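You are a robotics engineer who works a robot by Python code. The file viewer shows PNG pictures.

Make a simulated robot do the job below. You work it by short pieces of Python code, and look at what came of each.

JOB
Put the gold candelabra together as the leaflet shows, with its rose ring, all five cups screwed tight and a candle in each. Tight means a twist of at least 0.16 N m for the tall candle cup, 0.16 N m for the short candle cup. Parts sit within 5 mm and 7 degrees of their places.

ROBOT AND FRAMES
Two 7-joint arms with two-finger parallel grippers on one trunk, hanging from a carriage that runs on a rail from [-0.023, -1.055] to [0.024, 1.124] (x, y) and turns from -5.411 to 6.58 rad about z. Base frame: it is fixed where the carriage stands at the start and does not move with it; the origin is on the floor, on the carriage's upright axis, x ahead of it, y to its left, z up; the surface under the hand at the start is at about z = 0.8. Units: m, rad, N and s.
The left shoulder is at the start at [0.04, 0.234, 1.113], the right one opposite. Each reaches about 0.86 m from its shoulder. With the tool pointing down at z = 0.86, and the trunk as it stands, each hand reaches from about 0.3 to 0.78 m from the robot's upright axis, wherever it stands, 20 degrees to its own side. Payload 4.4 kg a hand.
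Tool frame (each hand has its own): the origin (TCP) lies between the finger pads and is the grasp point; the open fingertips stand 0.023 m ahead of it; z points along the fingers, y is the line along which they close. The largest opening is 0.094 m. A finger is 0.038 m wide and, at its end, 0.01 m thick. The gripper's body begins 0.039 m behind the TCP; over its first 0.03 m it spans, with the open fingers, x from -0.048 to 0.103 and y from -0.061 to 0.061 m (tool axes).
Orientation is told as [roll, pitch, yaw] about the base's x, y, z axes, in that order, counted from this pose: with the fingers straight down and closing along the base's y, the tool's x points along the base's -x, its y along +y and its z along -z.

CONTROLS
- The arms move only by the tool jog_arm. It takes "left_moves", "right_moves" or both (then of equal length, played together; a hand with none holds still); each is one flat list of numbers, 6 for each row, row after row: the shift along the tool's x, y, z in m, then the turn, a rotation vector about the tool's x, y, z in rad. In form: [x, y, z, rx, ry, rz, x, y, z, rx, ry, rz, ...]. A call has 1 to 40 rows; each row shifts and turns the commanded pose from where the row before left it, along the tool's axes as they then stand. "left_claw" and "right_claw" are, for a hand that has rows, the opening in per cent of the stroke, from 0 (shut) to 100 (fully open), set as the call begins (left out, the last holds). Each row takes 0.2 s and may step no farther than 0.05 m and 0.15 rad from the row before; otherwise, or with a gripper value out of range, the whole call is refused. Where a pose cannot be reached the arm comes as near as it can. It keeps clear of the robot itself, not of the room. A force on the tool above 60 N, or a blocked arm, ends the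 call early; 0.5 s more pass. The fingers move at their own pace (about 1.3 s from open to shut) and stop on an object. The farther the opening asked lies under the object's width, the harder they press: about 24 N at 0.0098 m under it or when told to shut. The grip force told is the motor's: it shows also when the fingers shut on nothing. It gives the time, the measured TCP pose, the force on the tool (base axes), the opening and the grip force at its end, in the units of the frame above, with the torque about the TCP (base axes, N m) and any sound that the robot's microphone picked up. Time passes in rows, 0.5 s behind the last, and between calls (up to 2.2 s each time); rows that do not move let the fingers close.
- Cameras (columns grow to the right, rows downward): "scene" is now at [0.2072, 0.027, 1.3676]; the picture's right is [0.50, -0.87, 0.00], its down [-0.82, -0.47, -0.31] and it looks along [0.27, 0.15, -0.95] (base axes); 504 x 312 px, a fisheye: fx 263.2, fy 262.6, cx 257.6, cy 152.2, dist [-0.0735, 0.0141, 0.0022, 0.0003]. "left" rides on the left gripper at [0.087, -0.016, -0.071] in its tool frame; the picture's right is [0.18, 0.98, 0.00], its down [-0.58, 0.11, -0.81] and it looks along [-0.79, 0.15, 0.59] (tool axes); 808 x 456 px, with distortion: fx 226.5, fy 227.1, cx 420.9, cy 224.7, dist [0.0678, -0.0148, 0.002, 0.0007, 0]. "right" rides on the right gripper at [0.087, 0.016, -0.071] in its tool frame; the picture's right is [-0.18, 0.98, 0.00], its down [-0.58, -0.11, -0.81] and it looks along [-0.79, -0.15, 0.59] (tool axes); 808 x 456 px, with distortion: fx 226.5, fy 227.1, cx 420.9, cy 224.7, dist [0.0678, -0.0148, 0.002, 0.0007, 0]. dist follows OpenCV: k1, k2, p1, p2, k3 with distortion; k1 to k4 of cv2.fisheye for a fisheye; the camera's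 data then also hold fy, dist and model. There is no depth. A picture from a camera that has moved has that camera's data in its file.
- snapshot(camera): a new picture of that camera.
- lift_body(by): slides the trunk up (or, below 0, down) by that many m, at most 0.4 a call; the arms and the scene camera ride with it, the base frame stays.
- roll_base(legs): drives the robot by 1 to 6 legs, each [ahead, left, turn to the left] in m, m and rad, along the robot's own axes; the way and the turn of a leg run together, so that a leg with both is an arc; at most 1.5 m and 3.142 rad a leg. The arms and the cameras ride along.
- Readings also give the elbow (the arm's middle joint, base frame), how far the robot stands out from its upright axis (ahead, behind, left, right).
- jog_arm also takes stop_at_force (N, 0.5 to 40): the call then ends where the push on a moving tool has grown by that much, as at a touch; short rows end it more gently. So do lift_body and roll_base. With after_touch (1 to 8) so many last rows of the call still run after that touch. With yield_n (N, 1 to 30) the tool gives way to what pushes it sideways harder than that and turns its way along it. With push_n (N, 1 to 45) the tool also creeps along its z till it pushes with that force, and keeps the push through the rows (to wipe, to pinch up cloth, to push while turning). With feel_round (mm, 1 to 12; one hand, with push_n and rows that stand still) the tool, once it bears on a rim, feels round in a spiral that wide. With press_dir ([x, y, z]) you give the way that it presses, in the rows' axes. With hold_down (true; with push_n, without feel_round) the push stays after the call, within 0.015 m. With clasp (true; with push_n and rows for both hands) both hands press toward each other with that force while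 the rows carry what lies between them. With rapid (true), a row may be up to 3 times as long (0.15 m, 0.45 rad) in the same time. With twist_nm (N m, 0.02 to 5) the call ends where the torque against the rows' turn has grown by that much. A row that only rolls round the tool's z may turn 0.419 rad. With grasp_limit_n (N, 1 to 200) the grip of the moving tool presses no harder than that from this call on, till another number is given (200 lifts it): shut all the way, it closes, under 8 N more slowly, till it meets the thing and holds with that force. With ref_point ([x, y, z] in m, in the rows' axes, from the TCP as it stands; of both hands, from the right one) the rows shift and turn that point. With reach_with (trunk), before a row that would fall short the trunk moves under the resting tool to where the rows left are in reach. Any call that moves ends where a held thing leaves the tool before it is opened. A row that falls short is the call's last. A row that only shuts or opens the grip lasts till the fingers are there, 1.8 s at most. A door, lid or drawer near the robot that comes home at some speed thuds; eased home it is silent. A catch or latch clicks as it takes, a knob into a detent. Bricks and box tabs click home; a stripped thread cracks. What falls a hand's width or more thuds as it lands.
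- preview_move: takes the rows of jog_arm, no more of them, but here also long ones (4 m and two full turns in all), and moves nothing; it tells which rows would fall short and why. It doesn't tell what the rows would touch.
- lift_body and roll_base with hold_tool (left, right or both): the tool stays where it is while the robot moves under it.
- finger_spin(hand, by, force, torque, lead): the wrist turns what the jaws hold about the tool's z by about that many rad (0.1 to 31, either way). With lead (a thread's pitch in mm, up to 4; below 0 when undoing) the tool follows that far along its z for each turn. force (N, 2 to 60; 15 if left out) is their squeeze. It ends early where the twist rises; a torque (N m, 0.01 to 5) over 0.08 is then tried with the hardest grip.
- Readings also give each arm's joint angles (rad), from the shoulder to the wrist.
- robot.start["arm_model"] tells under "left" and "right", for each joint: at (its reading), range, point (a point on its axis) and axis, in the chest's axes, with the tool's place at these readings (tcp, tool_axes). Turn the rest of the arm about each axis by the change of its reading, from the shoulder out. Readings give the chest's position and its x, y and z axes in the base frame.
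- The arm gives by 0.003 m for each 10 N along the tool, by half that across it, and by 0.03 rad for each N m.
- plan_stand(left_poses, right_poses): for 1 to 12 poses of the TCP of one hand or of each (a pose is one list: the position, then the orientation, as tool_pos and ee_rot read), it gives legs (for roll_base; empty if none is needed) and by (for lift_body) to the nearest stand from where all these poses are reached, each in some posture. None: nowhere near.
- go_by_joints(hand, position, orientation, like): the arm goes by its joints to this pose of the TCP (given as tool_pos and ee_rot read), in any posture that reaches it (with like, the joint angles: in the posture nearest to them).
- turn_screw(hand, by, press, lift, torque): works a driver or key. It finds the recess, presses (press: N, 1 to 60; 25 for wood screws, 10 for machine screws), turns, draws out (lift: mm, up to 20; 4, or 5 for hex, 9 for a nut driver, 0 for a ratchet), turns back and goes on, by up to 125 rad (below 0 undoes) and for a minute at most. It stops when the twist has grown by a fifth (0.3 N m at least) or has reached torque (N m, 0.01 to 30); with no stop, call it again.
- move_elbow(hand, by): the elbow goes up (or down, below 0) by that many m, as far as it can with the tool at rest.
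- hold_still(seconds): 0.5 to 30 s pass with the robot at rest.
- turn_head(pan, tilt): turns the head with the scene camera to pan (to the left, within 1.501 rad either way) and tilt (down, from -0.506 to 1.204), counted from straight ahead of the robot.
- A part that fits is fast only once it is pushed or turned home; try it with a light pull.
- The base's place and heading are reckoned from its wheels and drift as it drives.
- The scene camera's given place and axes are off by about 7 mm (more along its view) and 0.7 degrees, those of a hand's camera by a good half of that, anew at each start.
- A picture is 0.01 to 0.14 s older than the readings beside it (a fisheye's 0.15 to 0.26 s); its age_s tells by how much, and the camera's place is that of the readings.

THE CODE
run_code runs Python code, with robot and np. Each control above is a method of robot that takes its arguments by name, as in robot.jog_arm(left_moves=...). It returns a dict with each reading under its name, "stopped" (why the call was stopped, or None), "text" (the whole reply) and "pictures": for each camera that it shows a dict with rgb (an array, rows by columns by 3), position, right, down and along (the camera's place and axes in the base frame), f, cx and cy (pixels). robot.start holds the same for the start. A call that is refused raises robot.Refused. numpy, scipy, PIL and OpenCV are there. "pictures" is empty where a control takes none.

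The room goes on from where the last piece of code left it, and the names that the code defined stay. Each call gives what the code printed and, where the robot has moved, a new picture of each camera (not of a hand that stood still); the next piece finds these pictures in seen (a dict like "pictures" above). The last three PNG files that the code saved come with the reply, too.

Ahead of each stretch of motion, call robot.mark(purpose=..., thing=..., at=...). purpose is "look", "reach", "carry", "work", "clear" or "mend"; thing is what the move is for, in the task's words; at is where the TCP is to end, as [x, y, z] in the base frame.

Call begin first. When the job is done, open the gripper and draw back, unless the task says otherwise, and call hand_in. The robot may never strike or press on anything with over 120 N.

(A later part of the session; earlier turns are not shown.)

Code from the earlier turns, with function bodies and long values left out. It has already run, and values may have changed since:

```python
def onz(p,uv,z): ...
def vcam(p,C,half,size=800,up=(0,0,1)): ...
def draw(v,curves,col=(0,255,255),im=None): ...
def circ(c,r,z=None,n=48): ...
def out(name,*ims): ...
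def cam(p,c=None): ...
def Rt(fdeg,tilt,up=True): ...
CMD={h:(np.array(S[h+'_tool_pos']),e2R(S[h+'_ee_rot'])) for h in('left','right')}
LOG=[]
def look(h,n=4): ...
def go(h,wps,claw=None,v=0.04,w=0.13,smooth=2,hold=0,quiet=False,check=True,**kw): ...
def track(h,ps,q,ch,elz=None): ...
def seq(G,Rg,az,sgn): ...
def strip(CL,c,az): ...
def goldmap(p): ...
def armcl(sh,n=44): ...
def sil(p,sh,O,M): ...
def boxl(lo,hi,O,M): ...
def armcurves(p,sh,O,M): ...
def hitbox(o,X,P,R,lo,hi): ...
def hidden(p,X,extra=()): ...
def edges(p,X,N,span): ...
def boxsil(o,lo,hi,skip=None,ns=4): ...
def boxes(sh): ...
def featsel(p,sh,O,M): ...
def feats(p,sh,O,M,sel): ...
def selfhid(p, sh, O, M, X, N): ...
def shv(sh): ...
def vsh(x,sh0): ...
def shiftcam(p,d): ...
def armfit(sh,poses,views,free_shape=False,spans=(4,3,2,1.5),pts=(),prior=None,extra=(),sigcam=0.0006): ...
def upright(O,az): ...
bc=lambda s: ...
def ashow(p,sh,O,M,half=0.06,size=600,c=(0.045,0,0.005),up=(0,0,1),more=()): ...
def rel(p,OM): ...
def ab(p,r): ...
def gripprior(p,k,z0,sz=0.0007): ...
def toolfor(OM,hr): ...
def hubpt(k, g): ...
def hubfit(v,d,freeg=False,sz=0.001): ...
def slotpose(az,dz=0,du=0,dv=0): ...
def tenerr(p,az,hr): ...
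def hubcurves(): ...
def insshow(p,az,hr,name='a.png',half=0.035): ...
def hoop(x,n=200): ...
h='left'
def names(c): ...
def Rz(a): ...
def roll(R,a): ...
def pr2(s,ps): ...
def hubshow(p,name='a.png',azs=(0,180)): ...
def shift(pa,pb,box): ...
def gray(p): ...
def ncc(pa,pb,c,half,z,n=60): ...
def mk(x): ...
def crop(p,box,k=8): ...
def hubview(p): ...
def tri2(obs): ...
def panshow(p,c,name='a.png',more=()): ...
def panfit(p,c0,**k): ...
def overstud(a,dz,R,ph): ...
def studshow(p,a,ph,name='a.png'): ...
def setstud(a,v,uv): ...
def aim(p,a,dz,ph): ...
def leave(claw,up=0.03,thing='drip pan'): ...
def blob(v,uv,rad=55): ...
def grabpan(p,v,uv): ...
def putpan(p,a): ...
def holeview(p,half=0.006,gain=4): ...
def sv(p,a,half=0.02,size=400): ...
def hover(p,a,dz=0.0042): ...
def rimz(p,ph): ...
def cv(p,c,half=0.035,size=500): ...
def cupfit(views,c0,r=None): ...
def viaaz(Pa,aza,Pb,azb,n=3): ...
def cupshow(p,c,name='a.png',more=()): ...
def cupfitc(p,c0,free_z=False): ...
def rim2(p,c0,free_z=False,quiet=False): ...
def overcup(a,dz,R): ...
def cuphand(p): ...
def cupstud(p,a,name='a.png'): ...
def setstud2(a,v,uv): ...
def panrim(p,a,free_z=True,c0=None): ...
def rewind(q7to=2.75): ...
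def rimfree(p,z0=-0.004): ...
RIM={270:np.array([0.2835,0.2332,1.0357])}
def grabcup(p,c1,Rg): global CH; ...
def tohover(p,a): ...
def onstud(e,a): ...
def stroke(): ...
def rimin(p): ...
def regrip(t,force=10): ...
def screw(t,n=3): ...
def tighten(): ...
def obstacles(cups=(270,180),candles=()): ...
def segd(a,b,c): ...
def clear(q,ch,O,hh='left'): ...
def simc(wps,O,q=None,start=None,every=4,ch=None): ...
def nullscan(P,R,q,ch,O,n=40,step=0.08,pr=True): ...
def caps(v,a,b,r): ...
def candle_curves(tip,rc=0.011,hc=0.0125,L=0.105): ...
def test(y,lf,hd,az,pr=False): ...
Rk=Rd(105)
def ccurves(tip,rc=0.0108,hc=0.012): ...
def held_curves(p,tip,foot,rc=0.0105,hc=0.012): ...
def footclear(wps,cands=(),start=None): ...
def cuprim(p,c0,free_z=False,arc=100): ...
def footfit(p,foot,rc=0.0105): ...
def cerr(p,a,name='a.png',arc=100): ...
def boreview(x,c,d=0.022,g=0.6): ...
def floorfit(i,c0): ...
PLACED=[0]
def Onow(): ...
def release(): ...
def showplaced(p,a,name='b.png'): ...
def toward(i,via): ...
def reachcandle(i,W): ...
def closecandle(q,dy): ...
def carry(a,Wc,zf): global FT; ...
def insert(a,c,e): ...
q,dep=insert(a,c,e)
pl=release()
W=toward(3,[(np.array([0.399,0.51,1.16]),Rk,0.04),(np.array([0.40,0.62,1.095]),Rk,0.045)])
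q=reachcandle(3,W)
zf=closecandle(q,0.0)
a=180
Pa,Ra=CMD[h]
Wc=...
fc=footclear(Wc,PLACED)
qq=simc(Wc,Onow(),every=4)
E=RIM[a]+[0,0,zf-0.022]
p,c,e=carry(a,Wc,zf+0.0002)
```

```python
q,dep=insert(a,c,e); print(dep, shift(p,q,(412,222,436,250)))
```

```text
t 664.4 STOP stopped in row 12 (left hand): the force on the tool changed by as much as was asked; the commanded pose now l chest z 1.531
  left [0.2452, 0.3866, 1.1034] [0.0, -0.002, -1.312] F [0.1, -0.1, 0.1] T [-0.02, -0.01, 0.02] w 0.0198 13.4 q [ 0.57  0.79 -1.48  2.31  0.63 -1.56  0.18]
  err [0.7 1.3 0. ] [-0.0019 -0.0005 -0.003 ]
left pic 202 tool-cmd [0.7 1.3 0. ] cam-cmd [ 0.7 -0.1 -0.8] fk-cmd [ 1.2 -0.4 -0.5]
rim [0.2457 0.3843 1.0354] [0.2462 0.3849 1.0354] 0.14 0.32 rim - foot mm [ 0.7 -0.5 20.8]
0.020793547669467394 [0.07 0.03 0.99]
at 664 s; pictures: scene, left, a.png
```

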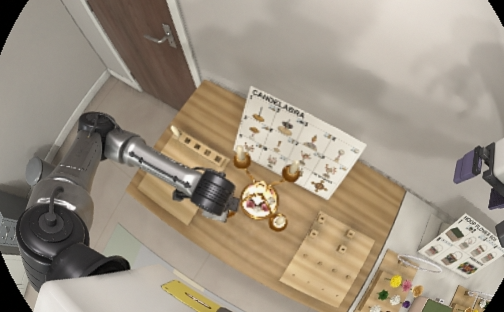

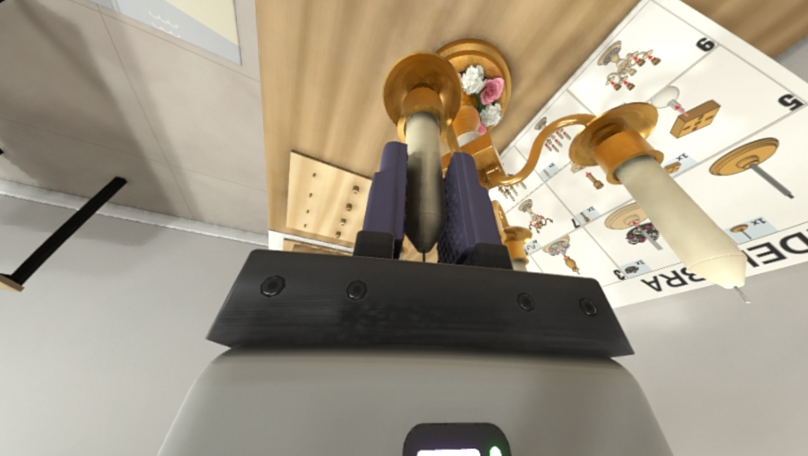

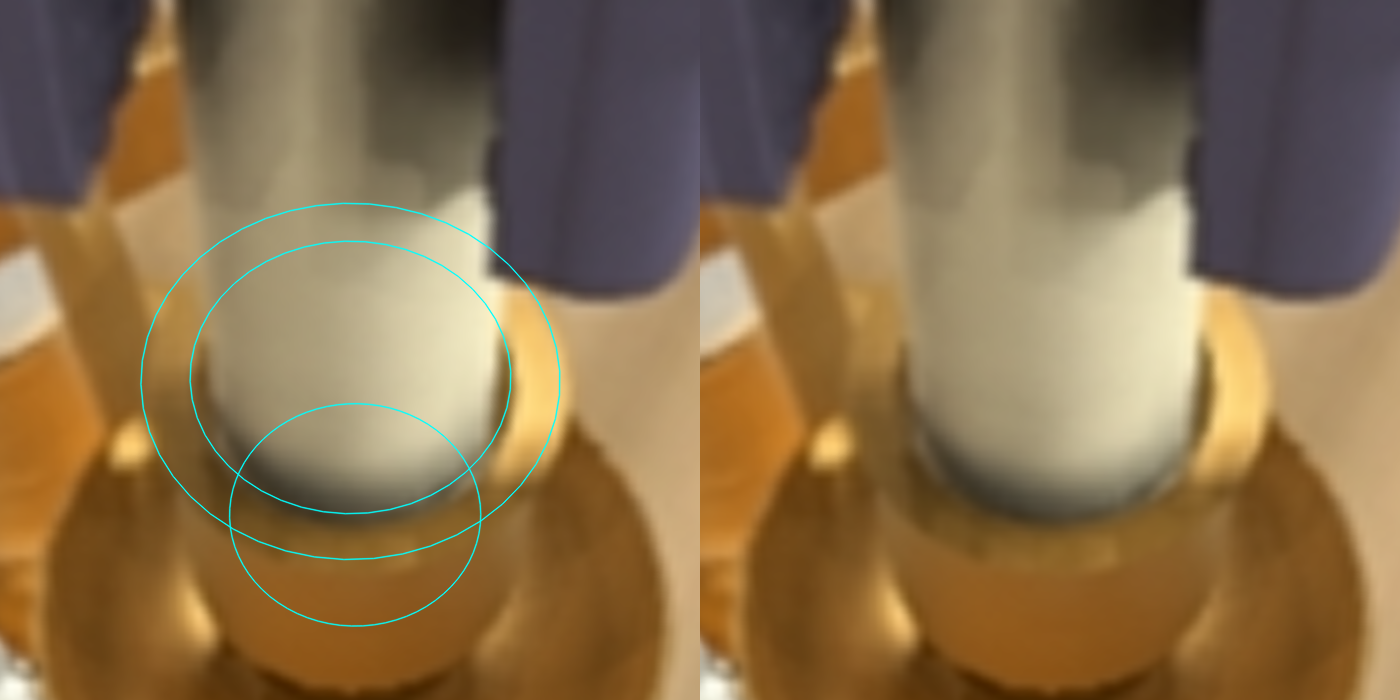

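```python
PLACED.append(180)
CMD[h]=(q['P'].copy(),CMD[h][1])
pl=release(); showplaced(pl,180)
CMD[h]=(pl['P'].copy(),CMD[h][1]); CK=np.array([0.001,0,0])
W=toward(4,[(np.array([0.27,0.47,1.16]),Rk,0.04),(np.array([0.37,0.665,1.09]),Rk,0.045)])
simc(W,Onow(),every=50)
q=reachcandle(4,W)
```

```text
t 666.5  chest z 1.531
  left [0.2461, 0.386, 1.1625] [0.002, -0.002, -1.312] F [0.3, -0.6, 0.3] T [0.0, -0.02, 0.01] w 0.0391 0.1 q [ 0.64  0.8  -1.42  2.45  0.74 -1.69  0.24]
  err [ 0.9  0.1 -0.5] [-0.0014 -0.0024 -0.003 ]
left pic 203 tool-cmd [ 0.9  0.1 -0.5] cam-cmd [ 1.2  0.2 -0.9] fk-cmd [ 0.4 -0.6 -2.1]
0 [0.249  0.3958 1.162 ] [ 0.64  0.84 -1.42  2.45  0.75 -1.67  0.22] 0.0002 elbow [0.21 0.72 1.31] 0.087 ('wrist', 'candle180')
17 [0.4028 0.74   0.898 ] [ 0.55  0.87 -1.36  0.94  1.37 -0.72 -1.22] 0.0 elbow [0.19 0.73 1.31] 0.236 ('wrist', 'pan90')
worst (np.float64(0.08663932584567466), 'wrist', 'candle180', 0)
t 670.4  chest z 1.5328
  left [0.4035, 0.7399, 0.8993] [0.0, -0.002, -1.312] F [0.4, -0.1, -0.3] T [0.01, -0.01, 0.01] w 0.0391 0.1 q [ 0.54  0.86 -1.33  0.94  1.35 -0.74 -1.22]
  err [ 0.7 -0.1  1.3] [-0.0019 -0.0005 -0.003 ]
left pic 204 tool-cmd [ 0.7 -0.1  1.3] cam-cmd [ 0.3 -1.2  2.4] fk-cmd [0.6 0.4 2.3]
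tip in tool by map [  1.   -1.3 -18.6]
at 670 s; pictures: scene, left, b.png, a.png
```

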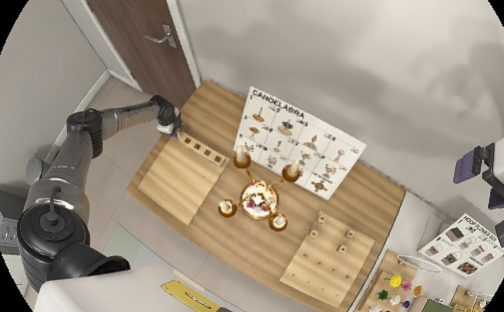

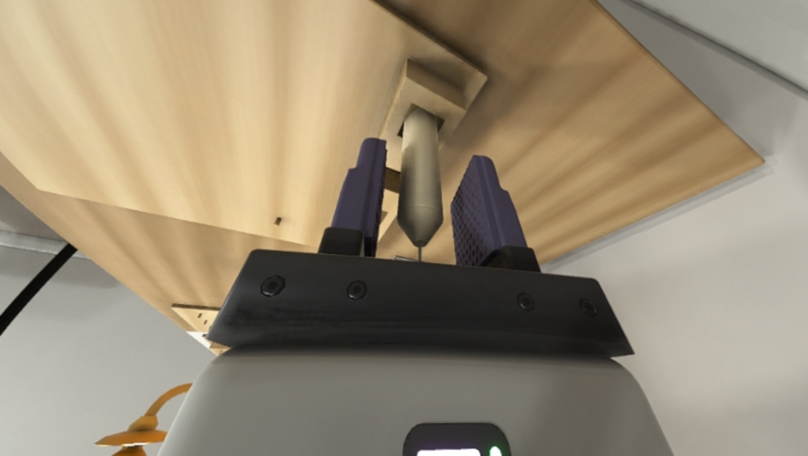

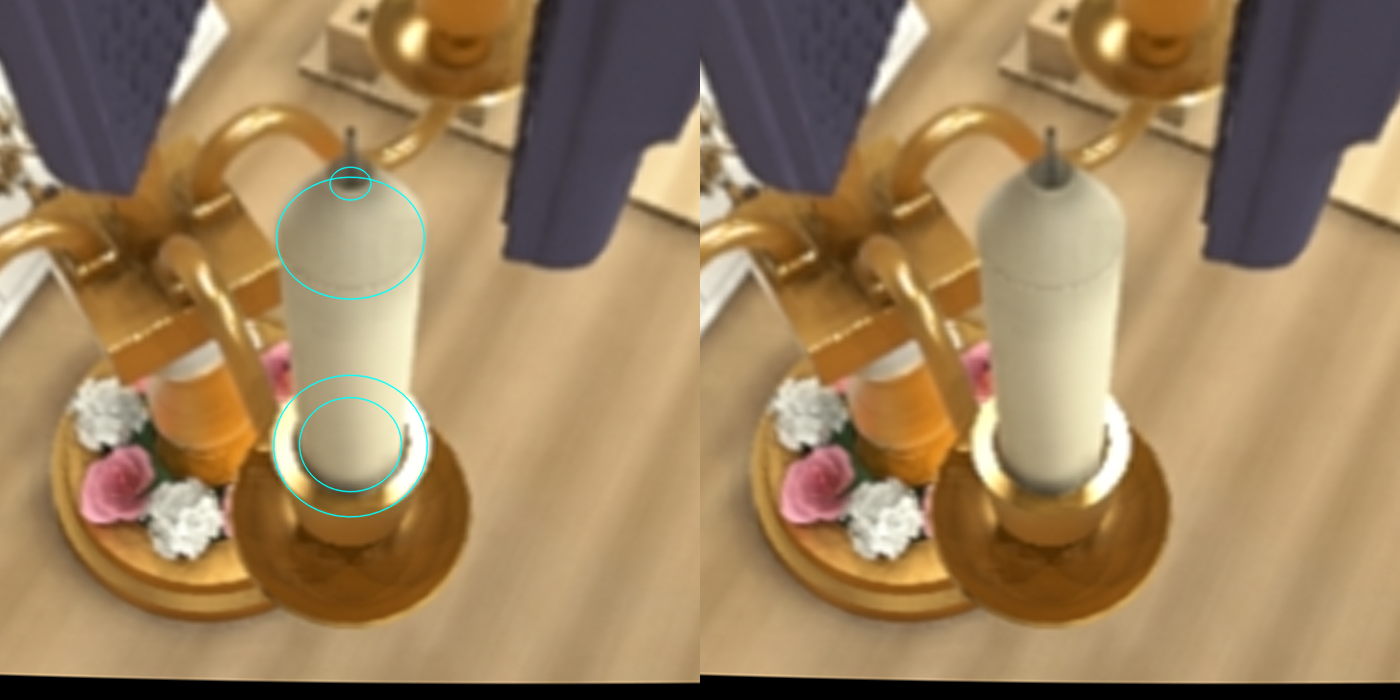

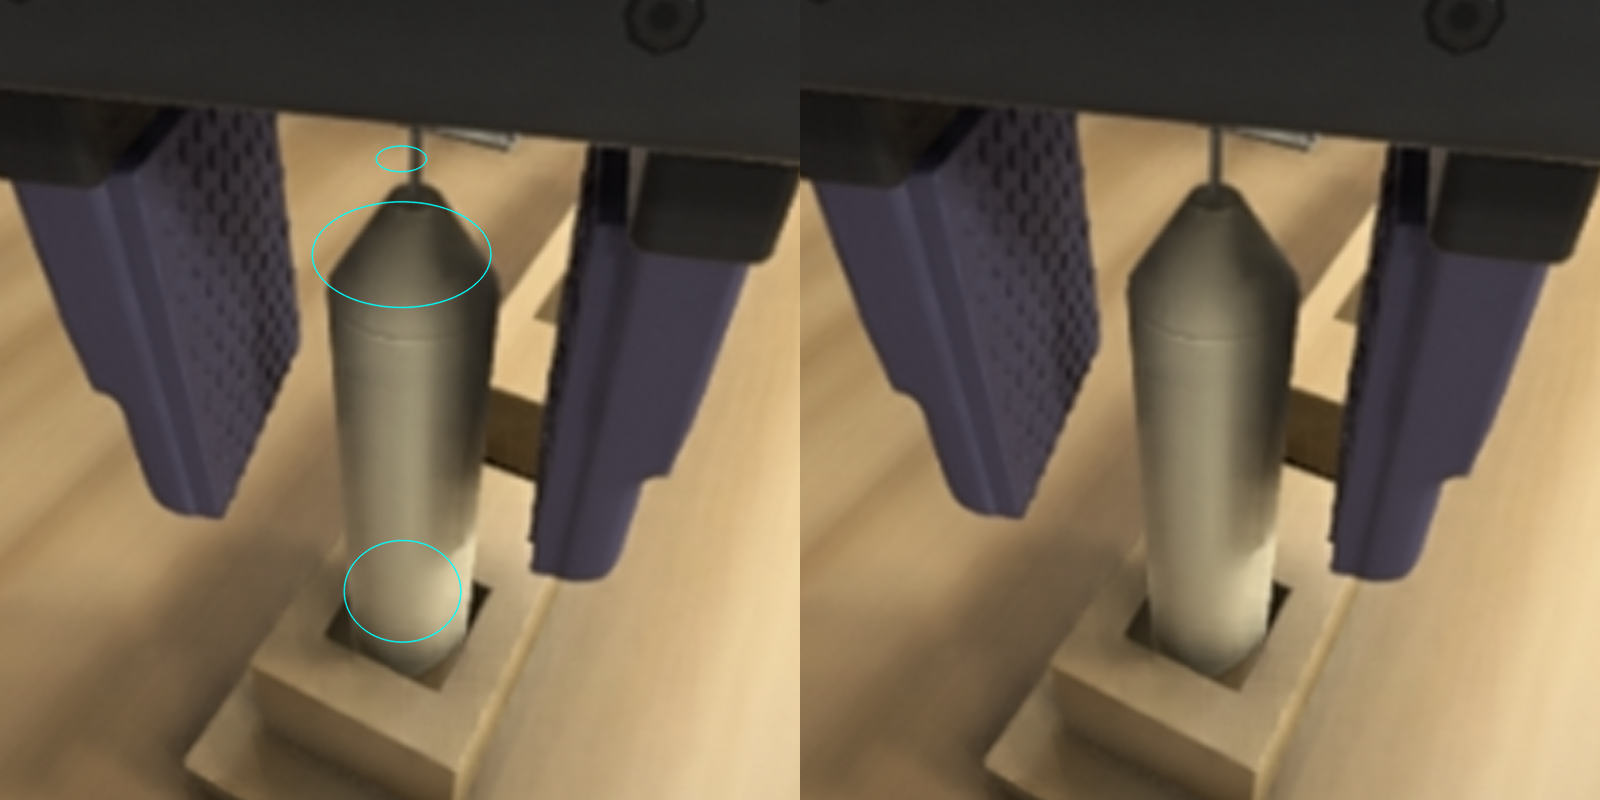

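```python
zf=closecandle(q,-0.0014); print(zf); LC=zf+0.001
for i in (197,198):
    x=cam(LOG[i]); print(rim2(x,RIM['c'],False,quiet=True),rim2(x,RIM['c'],True,quiet=True))
x=cam(LOG[198]); cc=rim2(x,RIM['c'],False,quiet=True)
out('a.png',*boreview(x,cc,g=0.8))
a='c'; Pa,Ra=CMD[h]
Wc=[(Pa+[0,0,0.03],Ra,0.012),(Pa+[0,0,0.075],Ra,0.035),(np.array([0.365,0.65,1.08]),Rk,0.045),(np.array([0.318,0.51,1.163]),Rk,0.045),(np.array([0.322,0.405,1.172]),Rk,0.035),(np.array([0.337,0.348,1.17]),Rk,0.025),(RIM[a]+[0,0,zf+0.013]+[0.0,0.001,0],Rk,0.015)]
fc=footclear(Wc,PLACED); print(fc); qq=simc(Wc,Onow(),every=4)
E=RIM[a]+[0,0,zf-0.022]
simc([(E,Rk),(E+[0,0,0.06],Rk)],Onow(),q=qq,start=Wc[-1][:2],every=50)
```

```text
grip 0.0207 13.7
0.09002751204364368
[0.3427 0.325  1.057 ] [0.3426 0.3256 1.0575]
[0.3418 0.3248 1.057 ] [0.3418 0.3251 1.0572]
(np.float64(0.012), 'c')
0 [0.402  0.739  0.9029] [ 0.54  0.88 -1.33  0.97  1.33 -0.74 -1.2 ] 0.0 elbow [0.19 0.73 1.31] 0.235 ('wrist', 'pan90')
4 [0.3982 0.73   0.9785] [ 0.59  1.07 -1.34  1.33  1.24 -0.84 -0.98] 0.0 elbow [0.17 0.78 1.36] 0.24 ('wrist', 'pan90')
8 [0.3542 0.6179 1.0989] [ 0.65  1.24 -1.33  1.98  1.02 -1.12 -0.48] 0.0 elbow [0.14 0.81 1.42] 0.155 ('wrist', 'candle90')
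12 [0.3193 0.475  1.166 ] [ 0.71  1.04 -1.32  2.31  0.93 -1.48 -0.07] 0.0 elbow [0.19 0.77 1.38] 0.117 ('wrist', 'candle90')
16 [0.3338 0.3599 1.1699] [ 0.77  0.69 -1.35  2.23  0.9  -1.68  0.12] 0.0 elbow [0.26 0.68 1.32] 0.119 ('wrist', 'candle180')
19 [0.3419 0.3285 1.16  ] [ 0.77  0.59 -1.36  2.16  0.88 -1.69  0.14] 0.0 elbow [0.28 0.65 1.3 ] 0.122 ('wrist', 'candle90')
worst (np.float64(0.11273432034036349), 'wrist', 'candle90', 13)
0 [0.3419 0.3283 1.1517] [ 0.76  0.59 -1.37  2.14  0.86 -1.67  0.13] 0.0001 elbow [0.28 0.65 1.3 ] 0.115 ('wrist', 'candle180')
4 [0.3419 0.3275 1.185 ] [ 0.8   0.59 -1.34  2.2   0.93 -1.74  0.17] 0.0001 elbow [0.29 0.65 1.31] 0.142 ('wrist', 'candle0')
worst (np.float64(0.10765756771650065), 'wrist', 'candle0', 1)
at 672 s; pictures: scene, left, a.png
```

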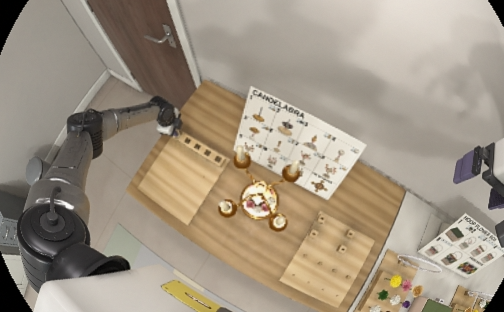

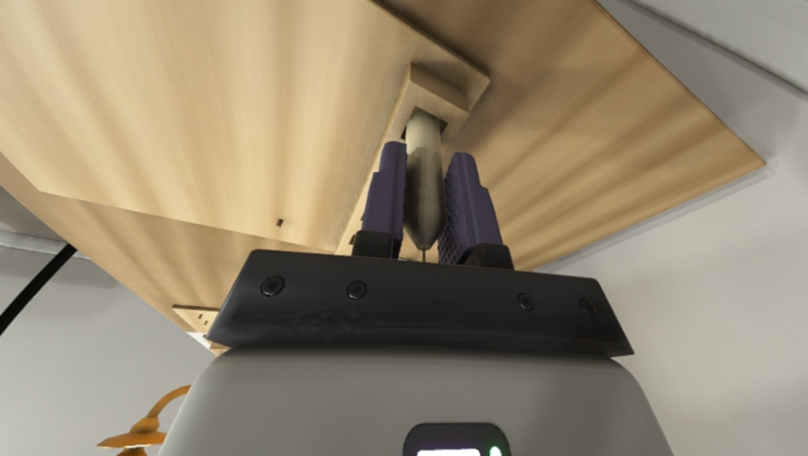

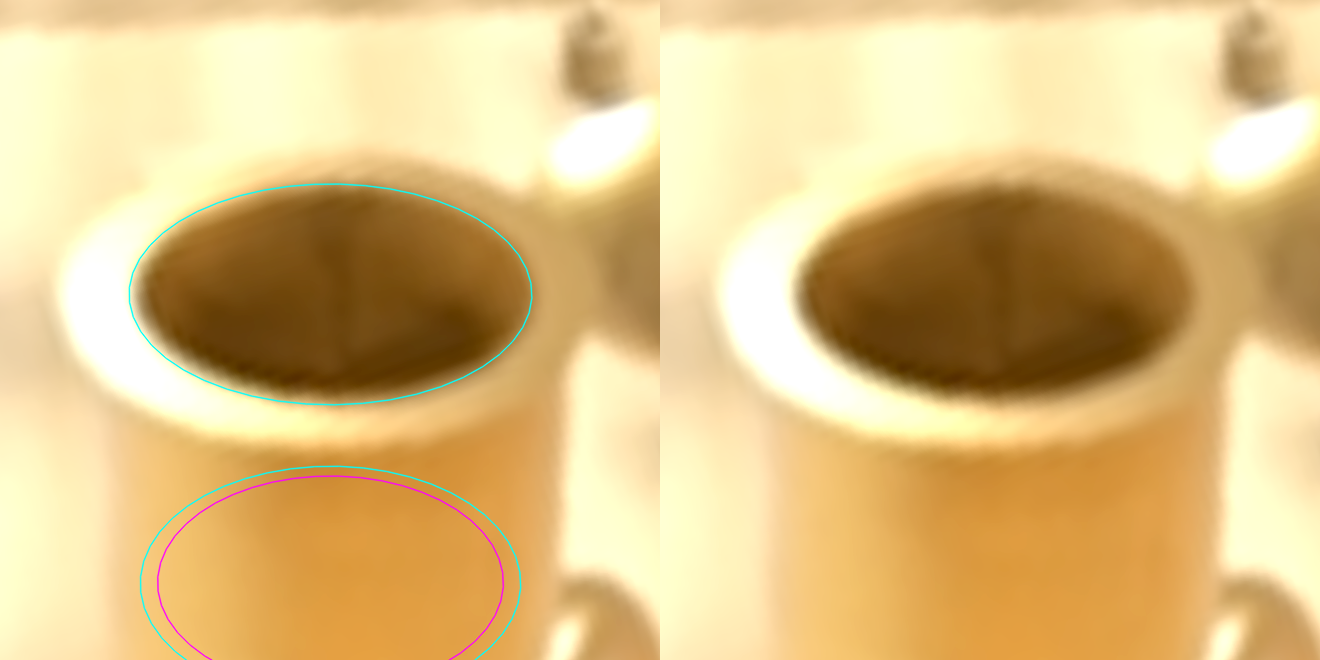

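```python
ax=np.mean([RIM[k][:2] for k in (0,90,180,270)],0); zs=[]
for i in (197,198):
    x=cam(LOG[i]); cc=rim2(x,RIM['c'],False,quiet=True); d=x['position']-cc; s_=(ax-cc[:2])@d[:2]/(d[:2]@d[:2]); zs.append(cc[2]+s_*d[2])
RIM['c']=np.r_[ax,np.mean(zs)]; print(RIM['c'],zs)
Wc[-1]=(RIM['c']+[0,0,zf+0.013]+[0.0,0.001,0],Rk,0.015); Wc[-2]=(np.array([0.337,0.348,1.172]),Rk,0.025)
print(footclear(Wc,PLACED))
p,c,e=carry(a,Wc,zf+0.0002)
```

```text
[0.3416 0.3275 1.0589] [np.float64(1.0590603990818446), np.float64(1.058791115288357)]
(np.float64(0.012), 'c')
t 676.0  chest z 1.5305
  left [0.3394, 0.33, 1.16] [0.002, -0.002, -1.31] F [-0.6, -0.4, -0.1] T [-0.01, -0.05, 0.0] w 0.0202 12.8 q [ 0.79  0.6  -1.38  2.17  0.89 -1.68  0.16]
  err [-2.2  1.5 -2. ] [-0.0014 -0.0024 -0.001 ]
left pic 205 tool-cmd [-2.2  1.5 -2. ] cam-cmd [-2.   1.  -1.7] fk-cmd [-2.2  0.8 -2.2]
foot in tool [-0.7  0.2 90.2] 0.08533854394044005
rim [0.3414 0.3272 1.0589] [0.3412 0.3273 1.0589] 0.08 0.05 rim - foot mm [  1.4  -1.7 -11. ]
at 676 s; pictures: scene, left, a.png
```

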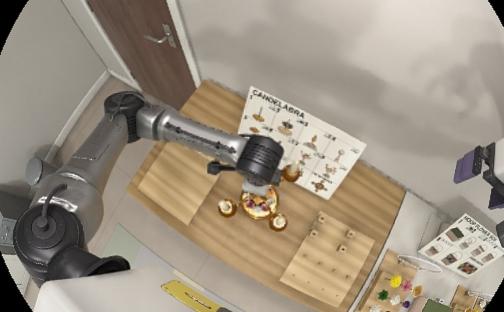

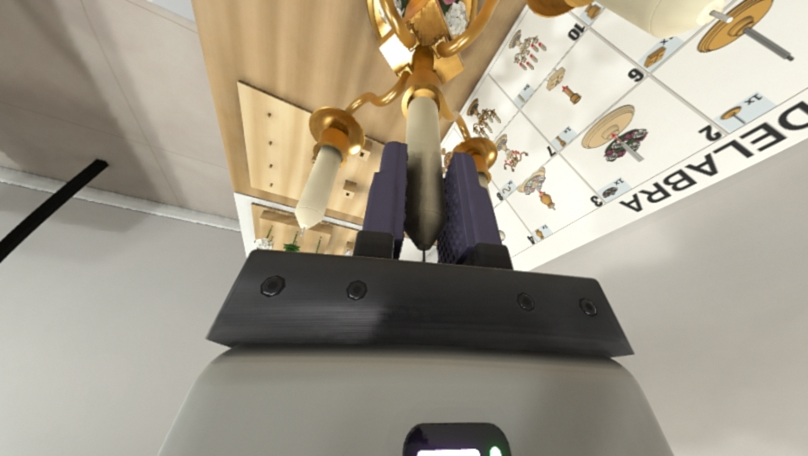

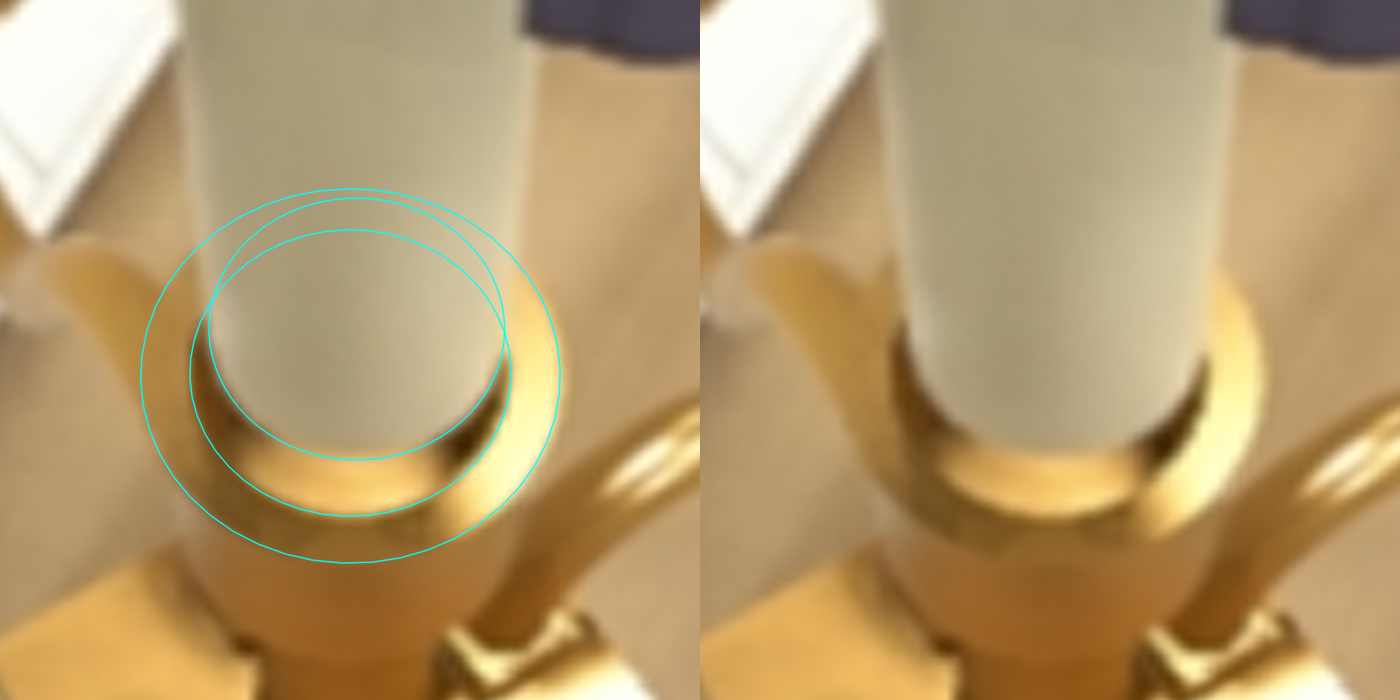

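```python
q,dep=insert(a,c,e); print(dep, shift(p,q,(412,222,436,250)))
if dep>0.018:
    Pa,Ra=CMD[h]; qb=q
    robot.mark(purpose='work',thing='candle',at=list(map(float,Pa+[0,0,-0.001])))
    r=go(h,[(Pa+[0,0,-0.008],Ra,0.002)],smooth=0,stop_at_force=12)
    print([l for l in r['text'].split('\n') if 'sound' in l])
    q=look(h); c,e=cerr(q,a,arc=80); print(shift(qb,q,(412,222,436,250)),shift(qb,q,(380,20,465,105)))
```

```text
t 678.8 STOP stopped in row 11 (left hand): the force on the tool changed by as much as was asked; the commanded pose now l chest z 1.5305
  left [0.341, 0.325, 1.1268] [0.0, -0.002, -1.312] F [0.3, 0.2, 1.1] T [0.01, 0.03, -0.02] w 0.0202 12.7 q [ 0.75  0.59 -1.41  2.09  0.83 -1.62  0.12]
  err [-2.  -1.8  0. ] [-0.0019 -0.0005 -0.003 ]
left pic 206 tool-cmd [-2.  -1.8  0. ] cam-cmd [-2.9 -1.1  0.4] fk-cmd [-2.3 -1.  -0.2]
rim [0.341  0.3263 1.0589] [0.3408 0.3264 1.0589] 0.12 0.04 rim - foot mm [-0.1  1.8 22.1]
0.022141490327929114 [-0.18  0.14  0.96]
t 680.1 STOP stopped in row 4 (left hand): the force on the tool changed by as much as was asked; the commanded pose now li chest z 1.5304
  left [0.3414, 0.325, 1.1268] [0.002, -0.002, -1.31] F [0.6, 0.1, 0.1] T [0.0, -0.03, -0.01] w 0.0202 13.0 q [ 0.75  0.59 -1.41  2.09  0.83 -1.62  0.12]
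  err [-1.6 -1.8  0. ] [-0.0014 -0.0024 -0.001 ]
[]
left pic 207 tool-cmd [-1.6 -1.8  0. ] cam-cmd [-2.3 -1.   0.4] fk-cmd [-2.8 -1.  -0.9]
rim [0.3409 0.3263 1.0589] [0.3409 0.3264 1.0589] 0.14 0.04 rim - foot mm [-0.7  1.8 22.2]
[0.25 0.26 1.  ] [-0.66 -0.35  0.99]
at 680 s; pictures: scene, left, a.png
```

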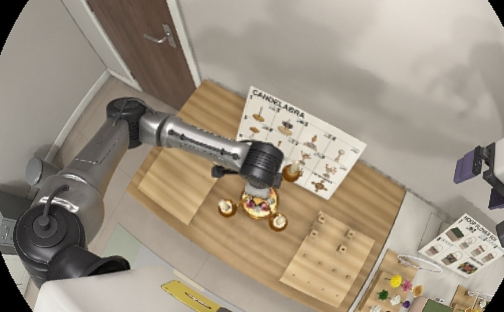

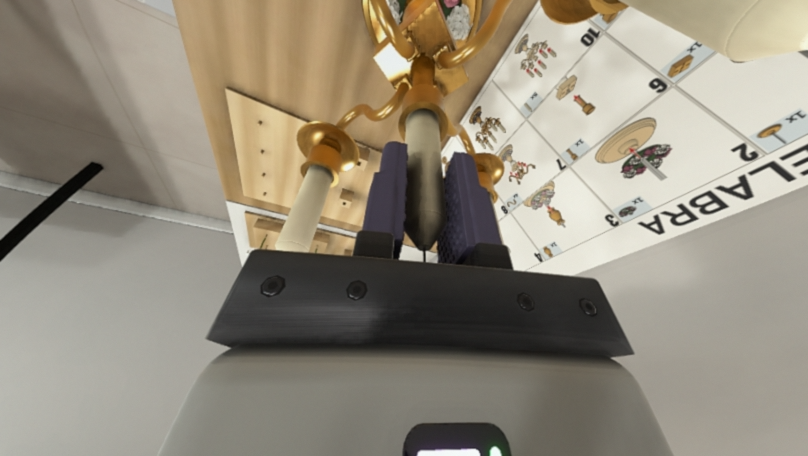

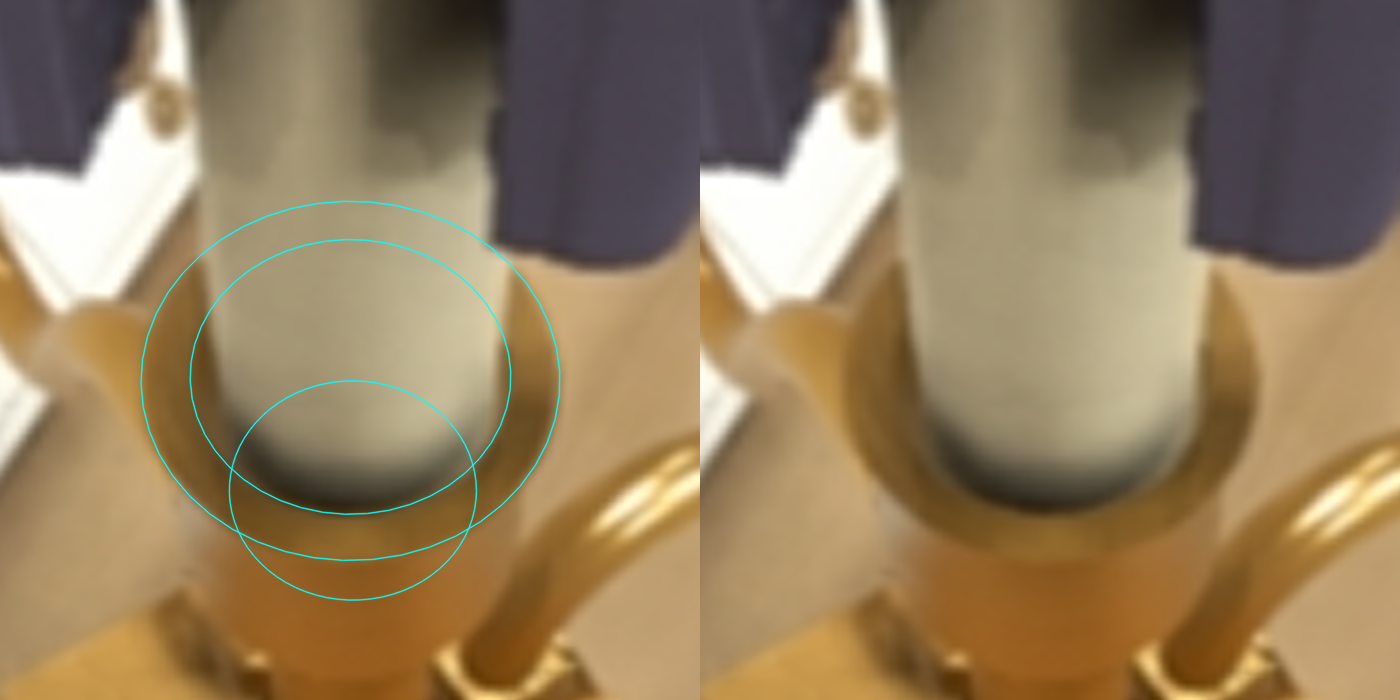

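```python
PLACED.append('c')
CMD[h]=(q['P'].copy(),CMD[h][1])
pl=release(); showplaced(pl,'c')
CMD[h]=(pl['P'].copy(),CMD[h][1])
Re=Rt(285,25,False)
W=[(np.array([0.33,0.40,1.215]),Rk,0.035),(np.array([0.30,0.60,1.21]),Re,0.04)]
simc(W,Onow(),every=4)
robot.mark(purpose='clear',thing='candle',at=[0.30,0.60,1.21])
go(h,W,claw=100,hold=1)
pf=look(h)
v=vcam(pf,np.array([0.3416,0.3275,0.985]),0.2,1100); out('a.png',v)
```

```text
t 682.2  chest z 1.5305
  left [0.343, 0.327, 1.1882] [-0.001, -0.002, -1.307] F [-0.8, -0.4, -0.6] T [0.04, -0.01, 0.01] w 0.0391 0.0 q [ 0.82  0.59 -1.35  2.2   0.94 -1.74  0.18]
  err [1.9 1.6 1.2] [-0.0022  0.0004  0.002 ]
left pic 208 tool-cmd [1.9 1.6 1.2] cam-cmd [ 2.6  1.  -1. ] fk-cmd [ 1.5  1.5 -0.7]
0 [0.3419 0.3344 1.1901] [ 0.82  0.61 -1.34  2.22  0.95 -1.74  0.17] 0.0001 elbow [0.29 0.65 1.32] 0.099 ('wrist', 'candleNone')
4 [0.3217 0.4551 1.2136] [ 0.75  1.06 -1.23  2.4   1.04 -1.47 -0.04] 0.0001 elbow [0.19 0.78 1.39] 0.157 ('wrist', 'candle90')
8 [0.3014 0.5905 1.2102] [ 0.58  1.59 -1.2   2.28  1.43 -0.76 -0.68] 0.0001 elbow [0.07 0.84 1.52] 0.24 ('wrist', 'candle90')
9 [0.3  0.6  1.21] [ 0.57  1.61 -1.21  2.26  1.49 -0.72 -0.76] 0.0 elbow [0.06 0.84 1.52] 0.248 ('wrist', 'candle90')
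worst (np.float64(0.09923139308139162), 'wrist', 'candleNone', 0)
t 684.7  chest z 1.5306
  left [0.2973, 0.6016, 1.21] [0.002, -0.439, -1.307] F [-0.6, 0.2, 0.4] T [-0.02, 0.0, 0.0] w 0.0941 0.1 q [ 0.56  1.62 -1.21  2.27  1.49 -0.7  -0.76]
  err [-2.7  1.6  0. ] [-0.0021 -0.0024  0.0028]
left pic 209 tool-cmd [-2.7  1.6  0. ] cam-cmd [-2.8  1.2  0.1] fk-cmd [-3.6  1.1 -0.4]
at 685 s; pictures: scene, left, b.png, a.png
```

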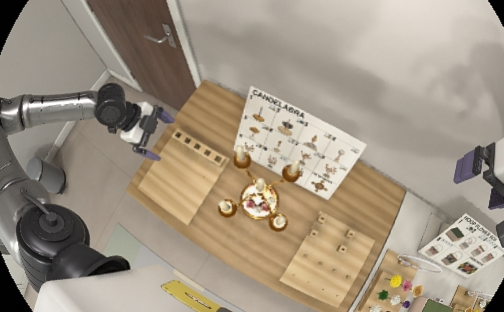

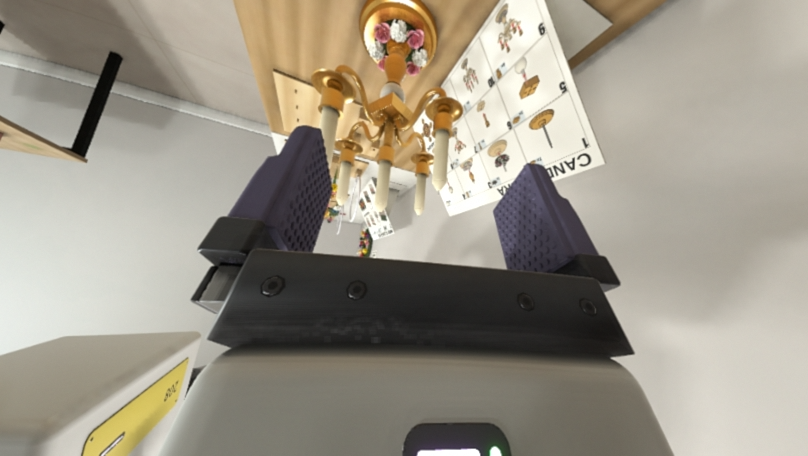

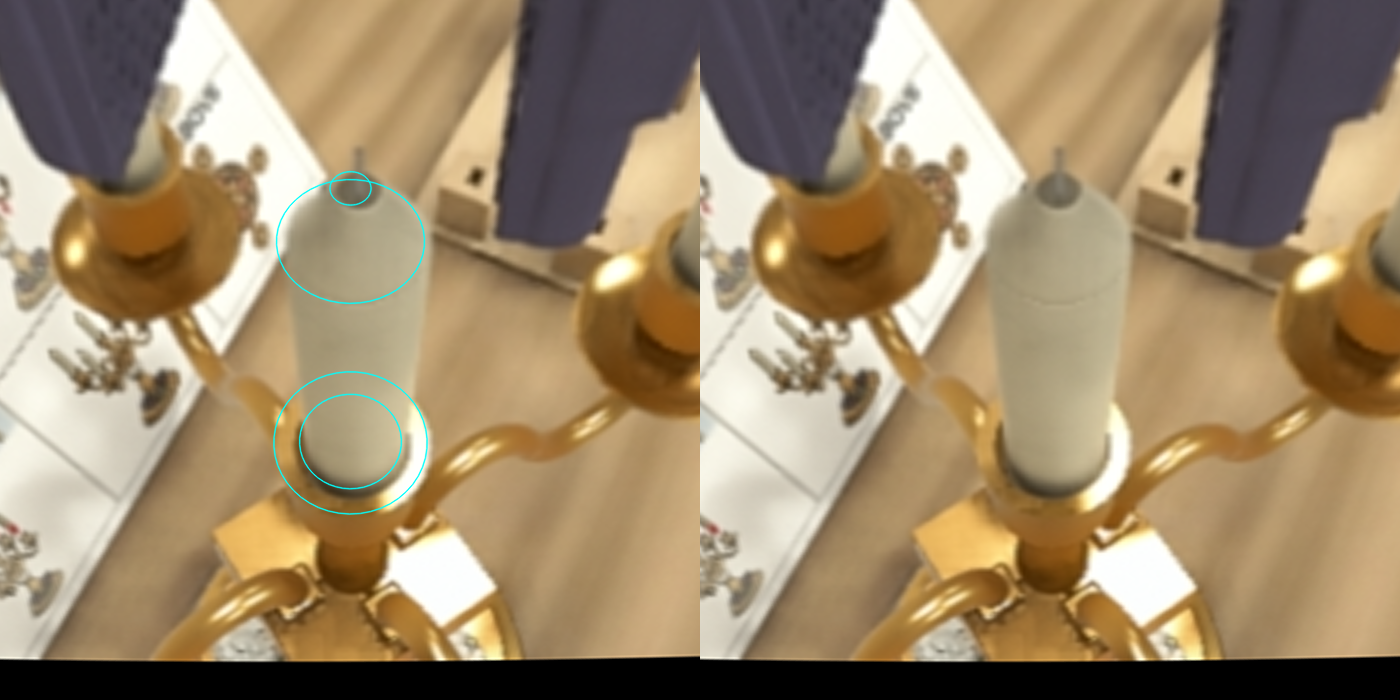

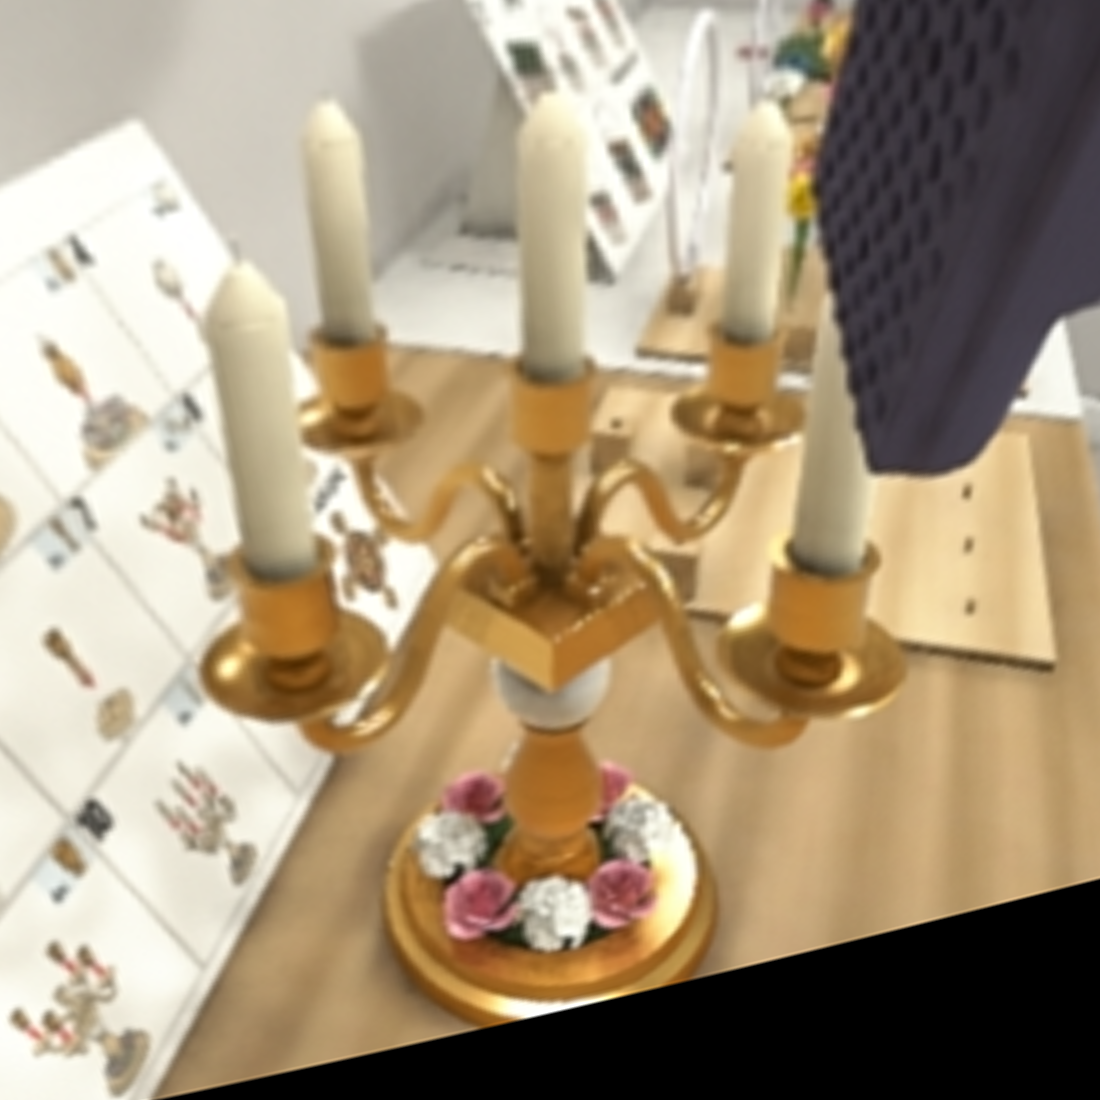

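```python
cv_=[]
for k in RIM:
    c=RIM[k]; t=c+[0,0,0.108-0.022]; cv_+=[circ(c,0.0158,c[2]),circ(t,0.0027,t[2]),circ(t,0.0105,t[2]-0.012)]
v=vcam(pf,np.array([0.3416,0.3275,1.05]),0.15,1000); out('a.png',draw(v,cv_))
s=look('scene'); out('b.png',vcam(s,np.array([0.35,0.28,0.8]),0.62,1100,up=(1,0,0)))
x=cam(LOG[194]); C=onz(x,np.array([[535,175]],float),0.85)[0]
out('c.png',vcam(x,C,0.09,800))
```

```text
at 685 s; pictures: a.png, b.png, c.png
```

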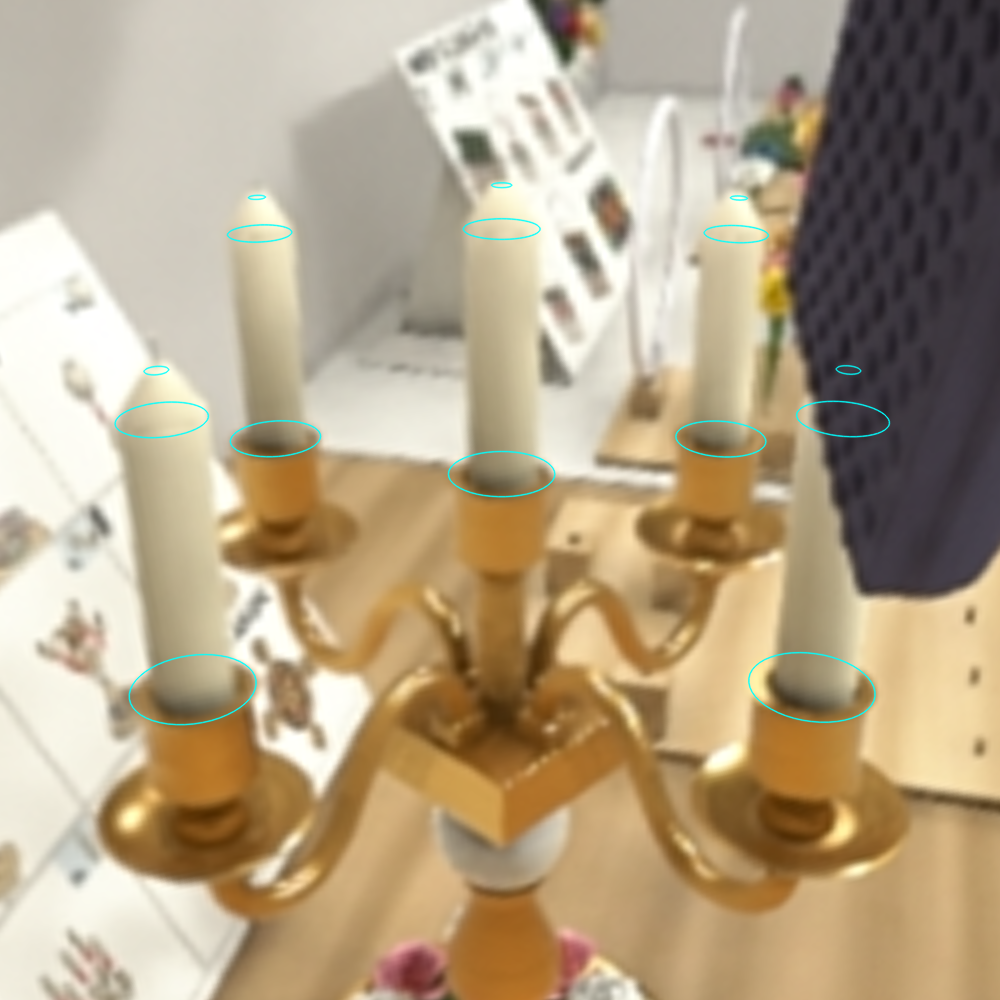

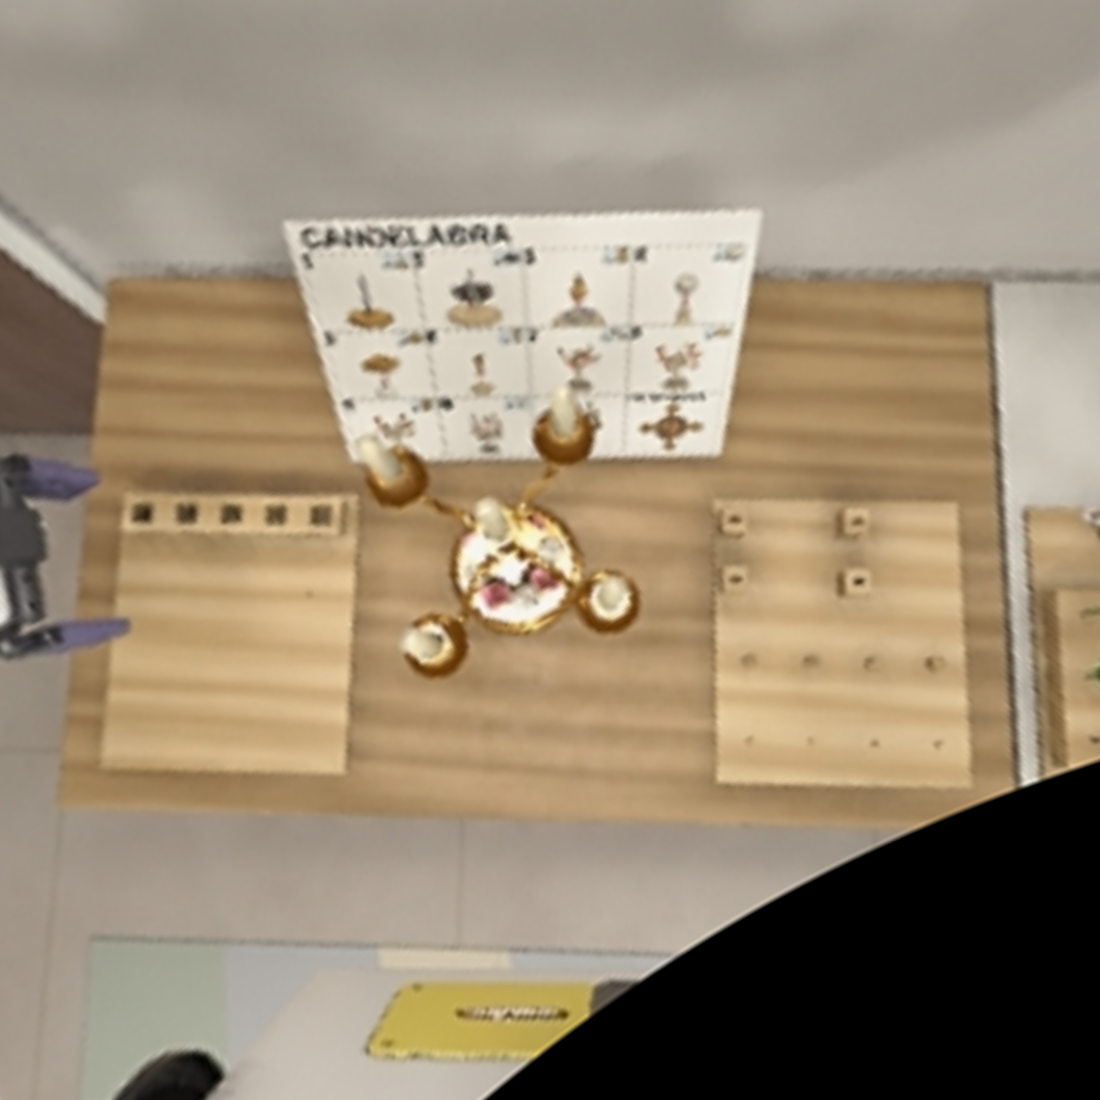

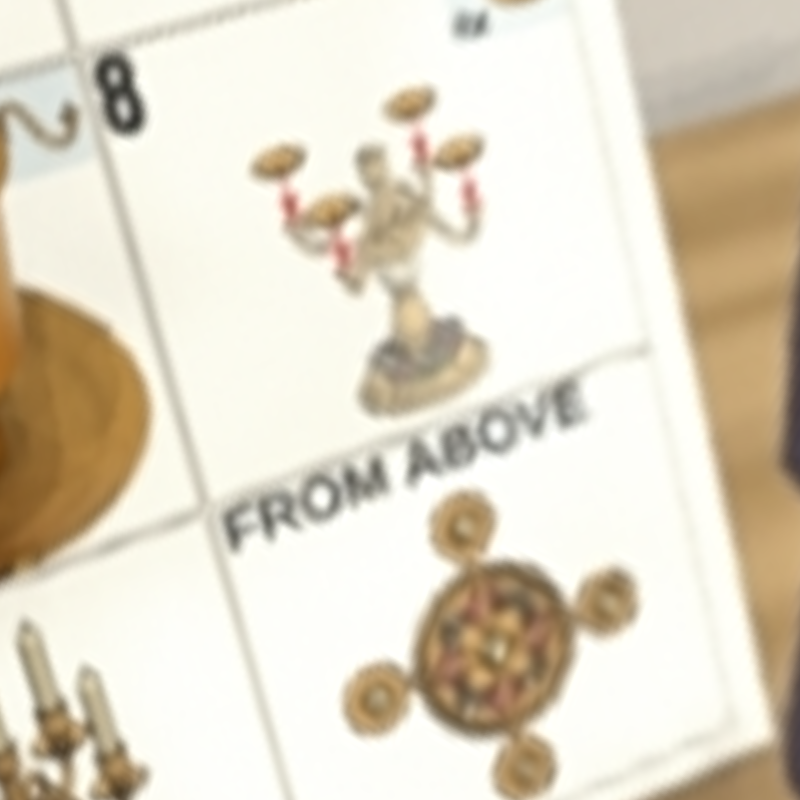

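Request:
hand_in()

```text
Handed in.
```

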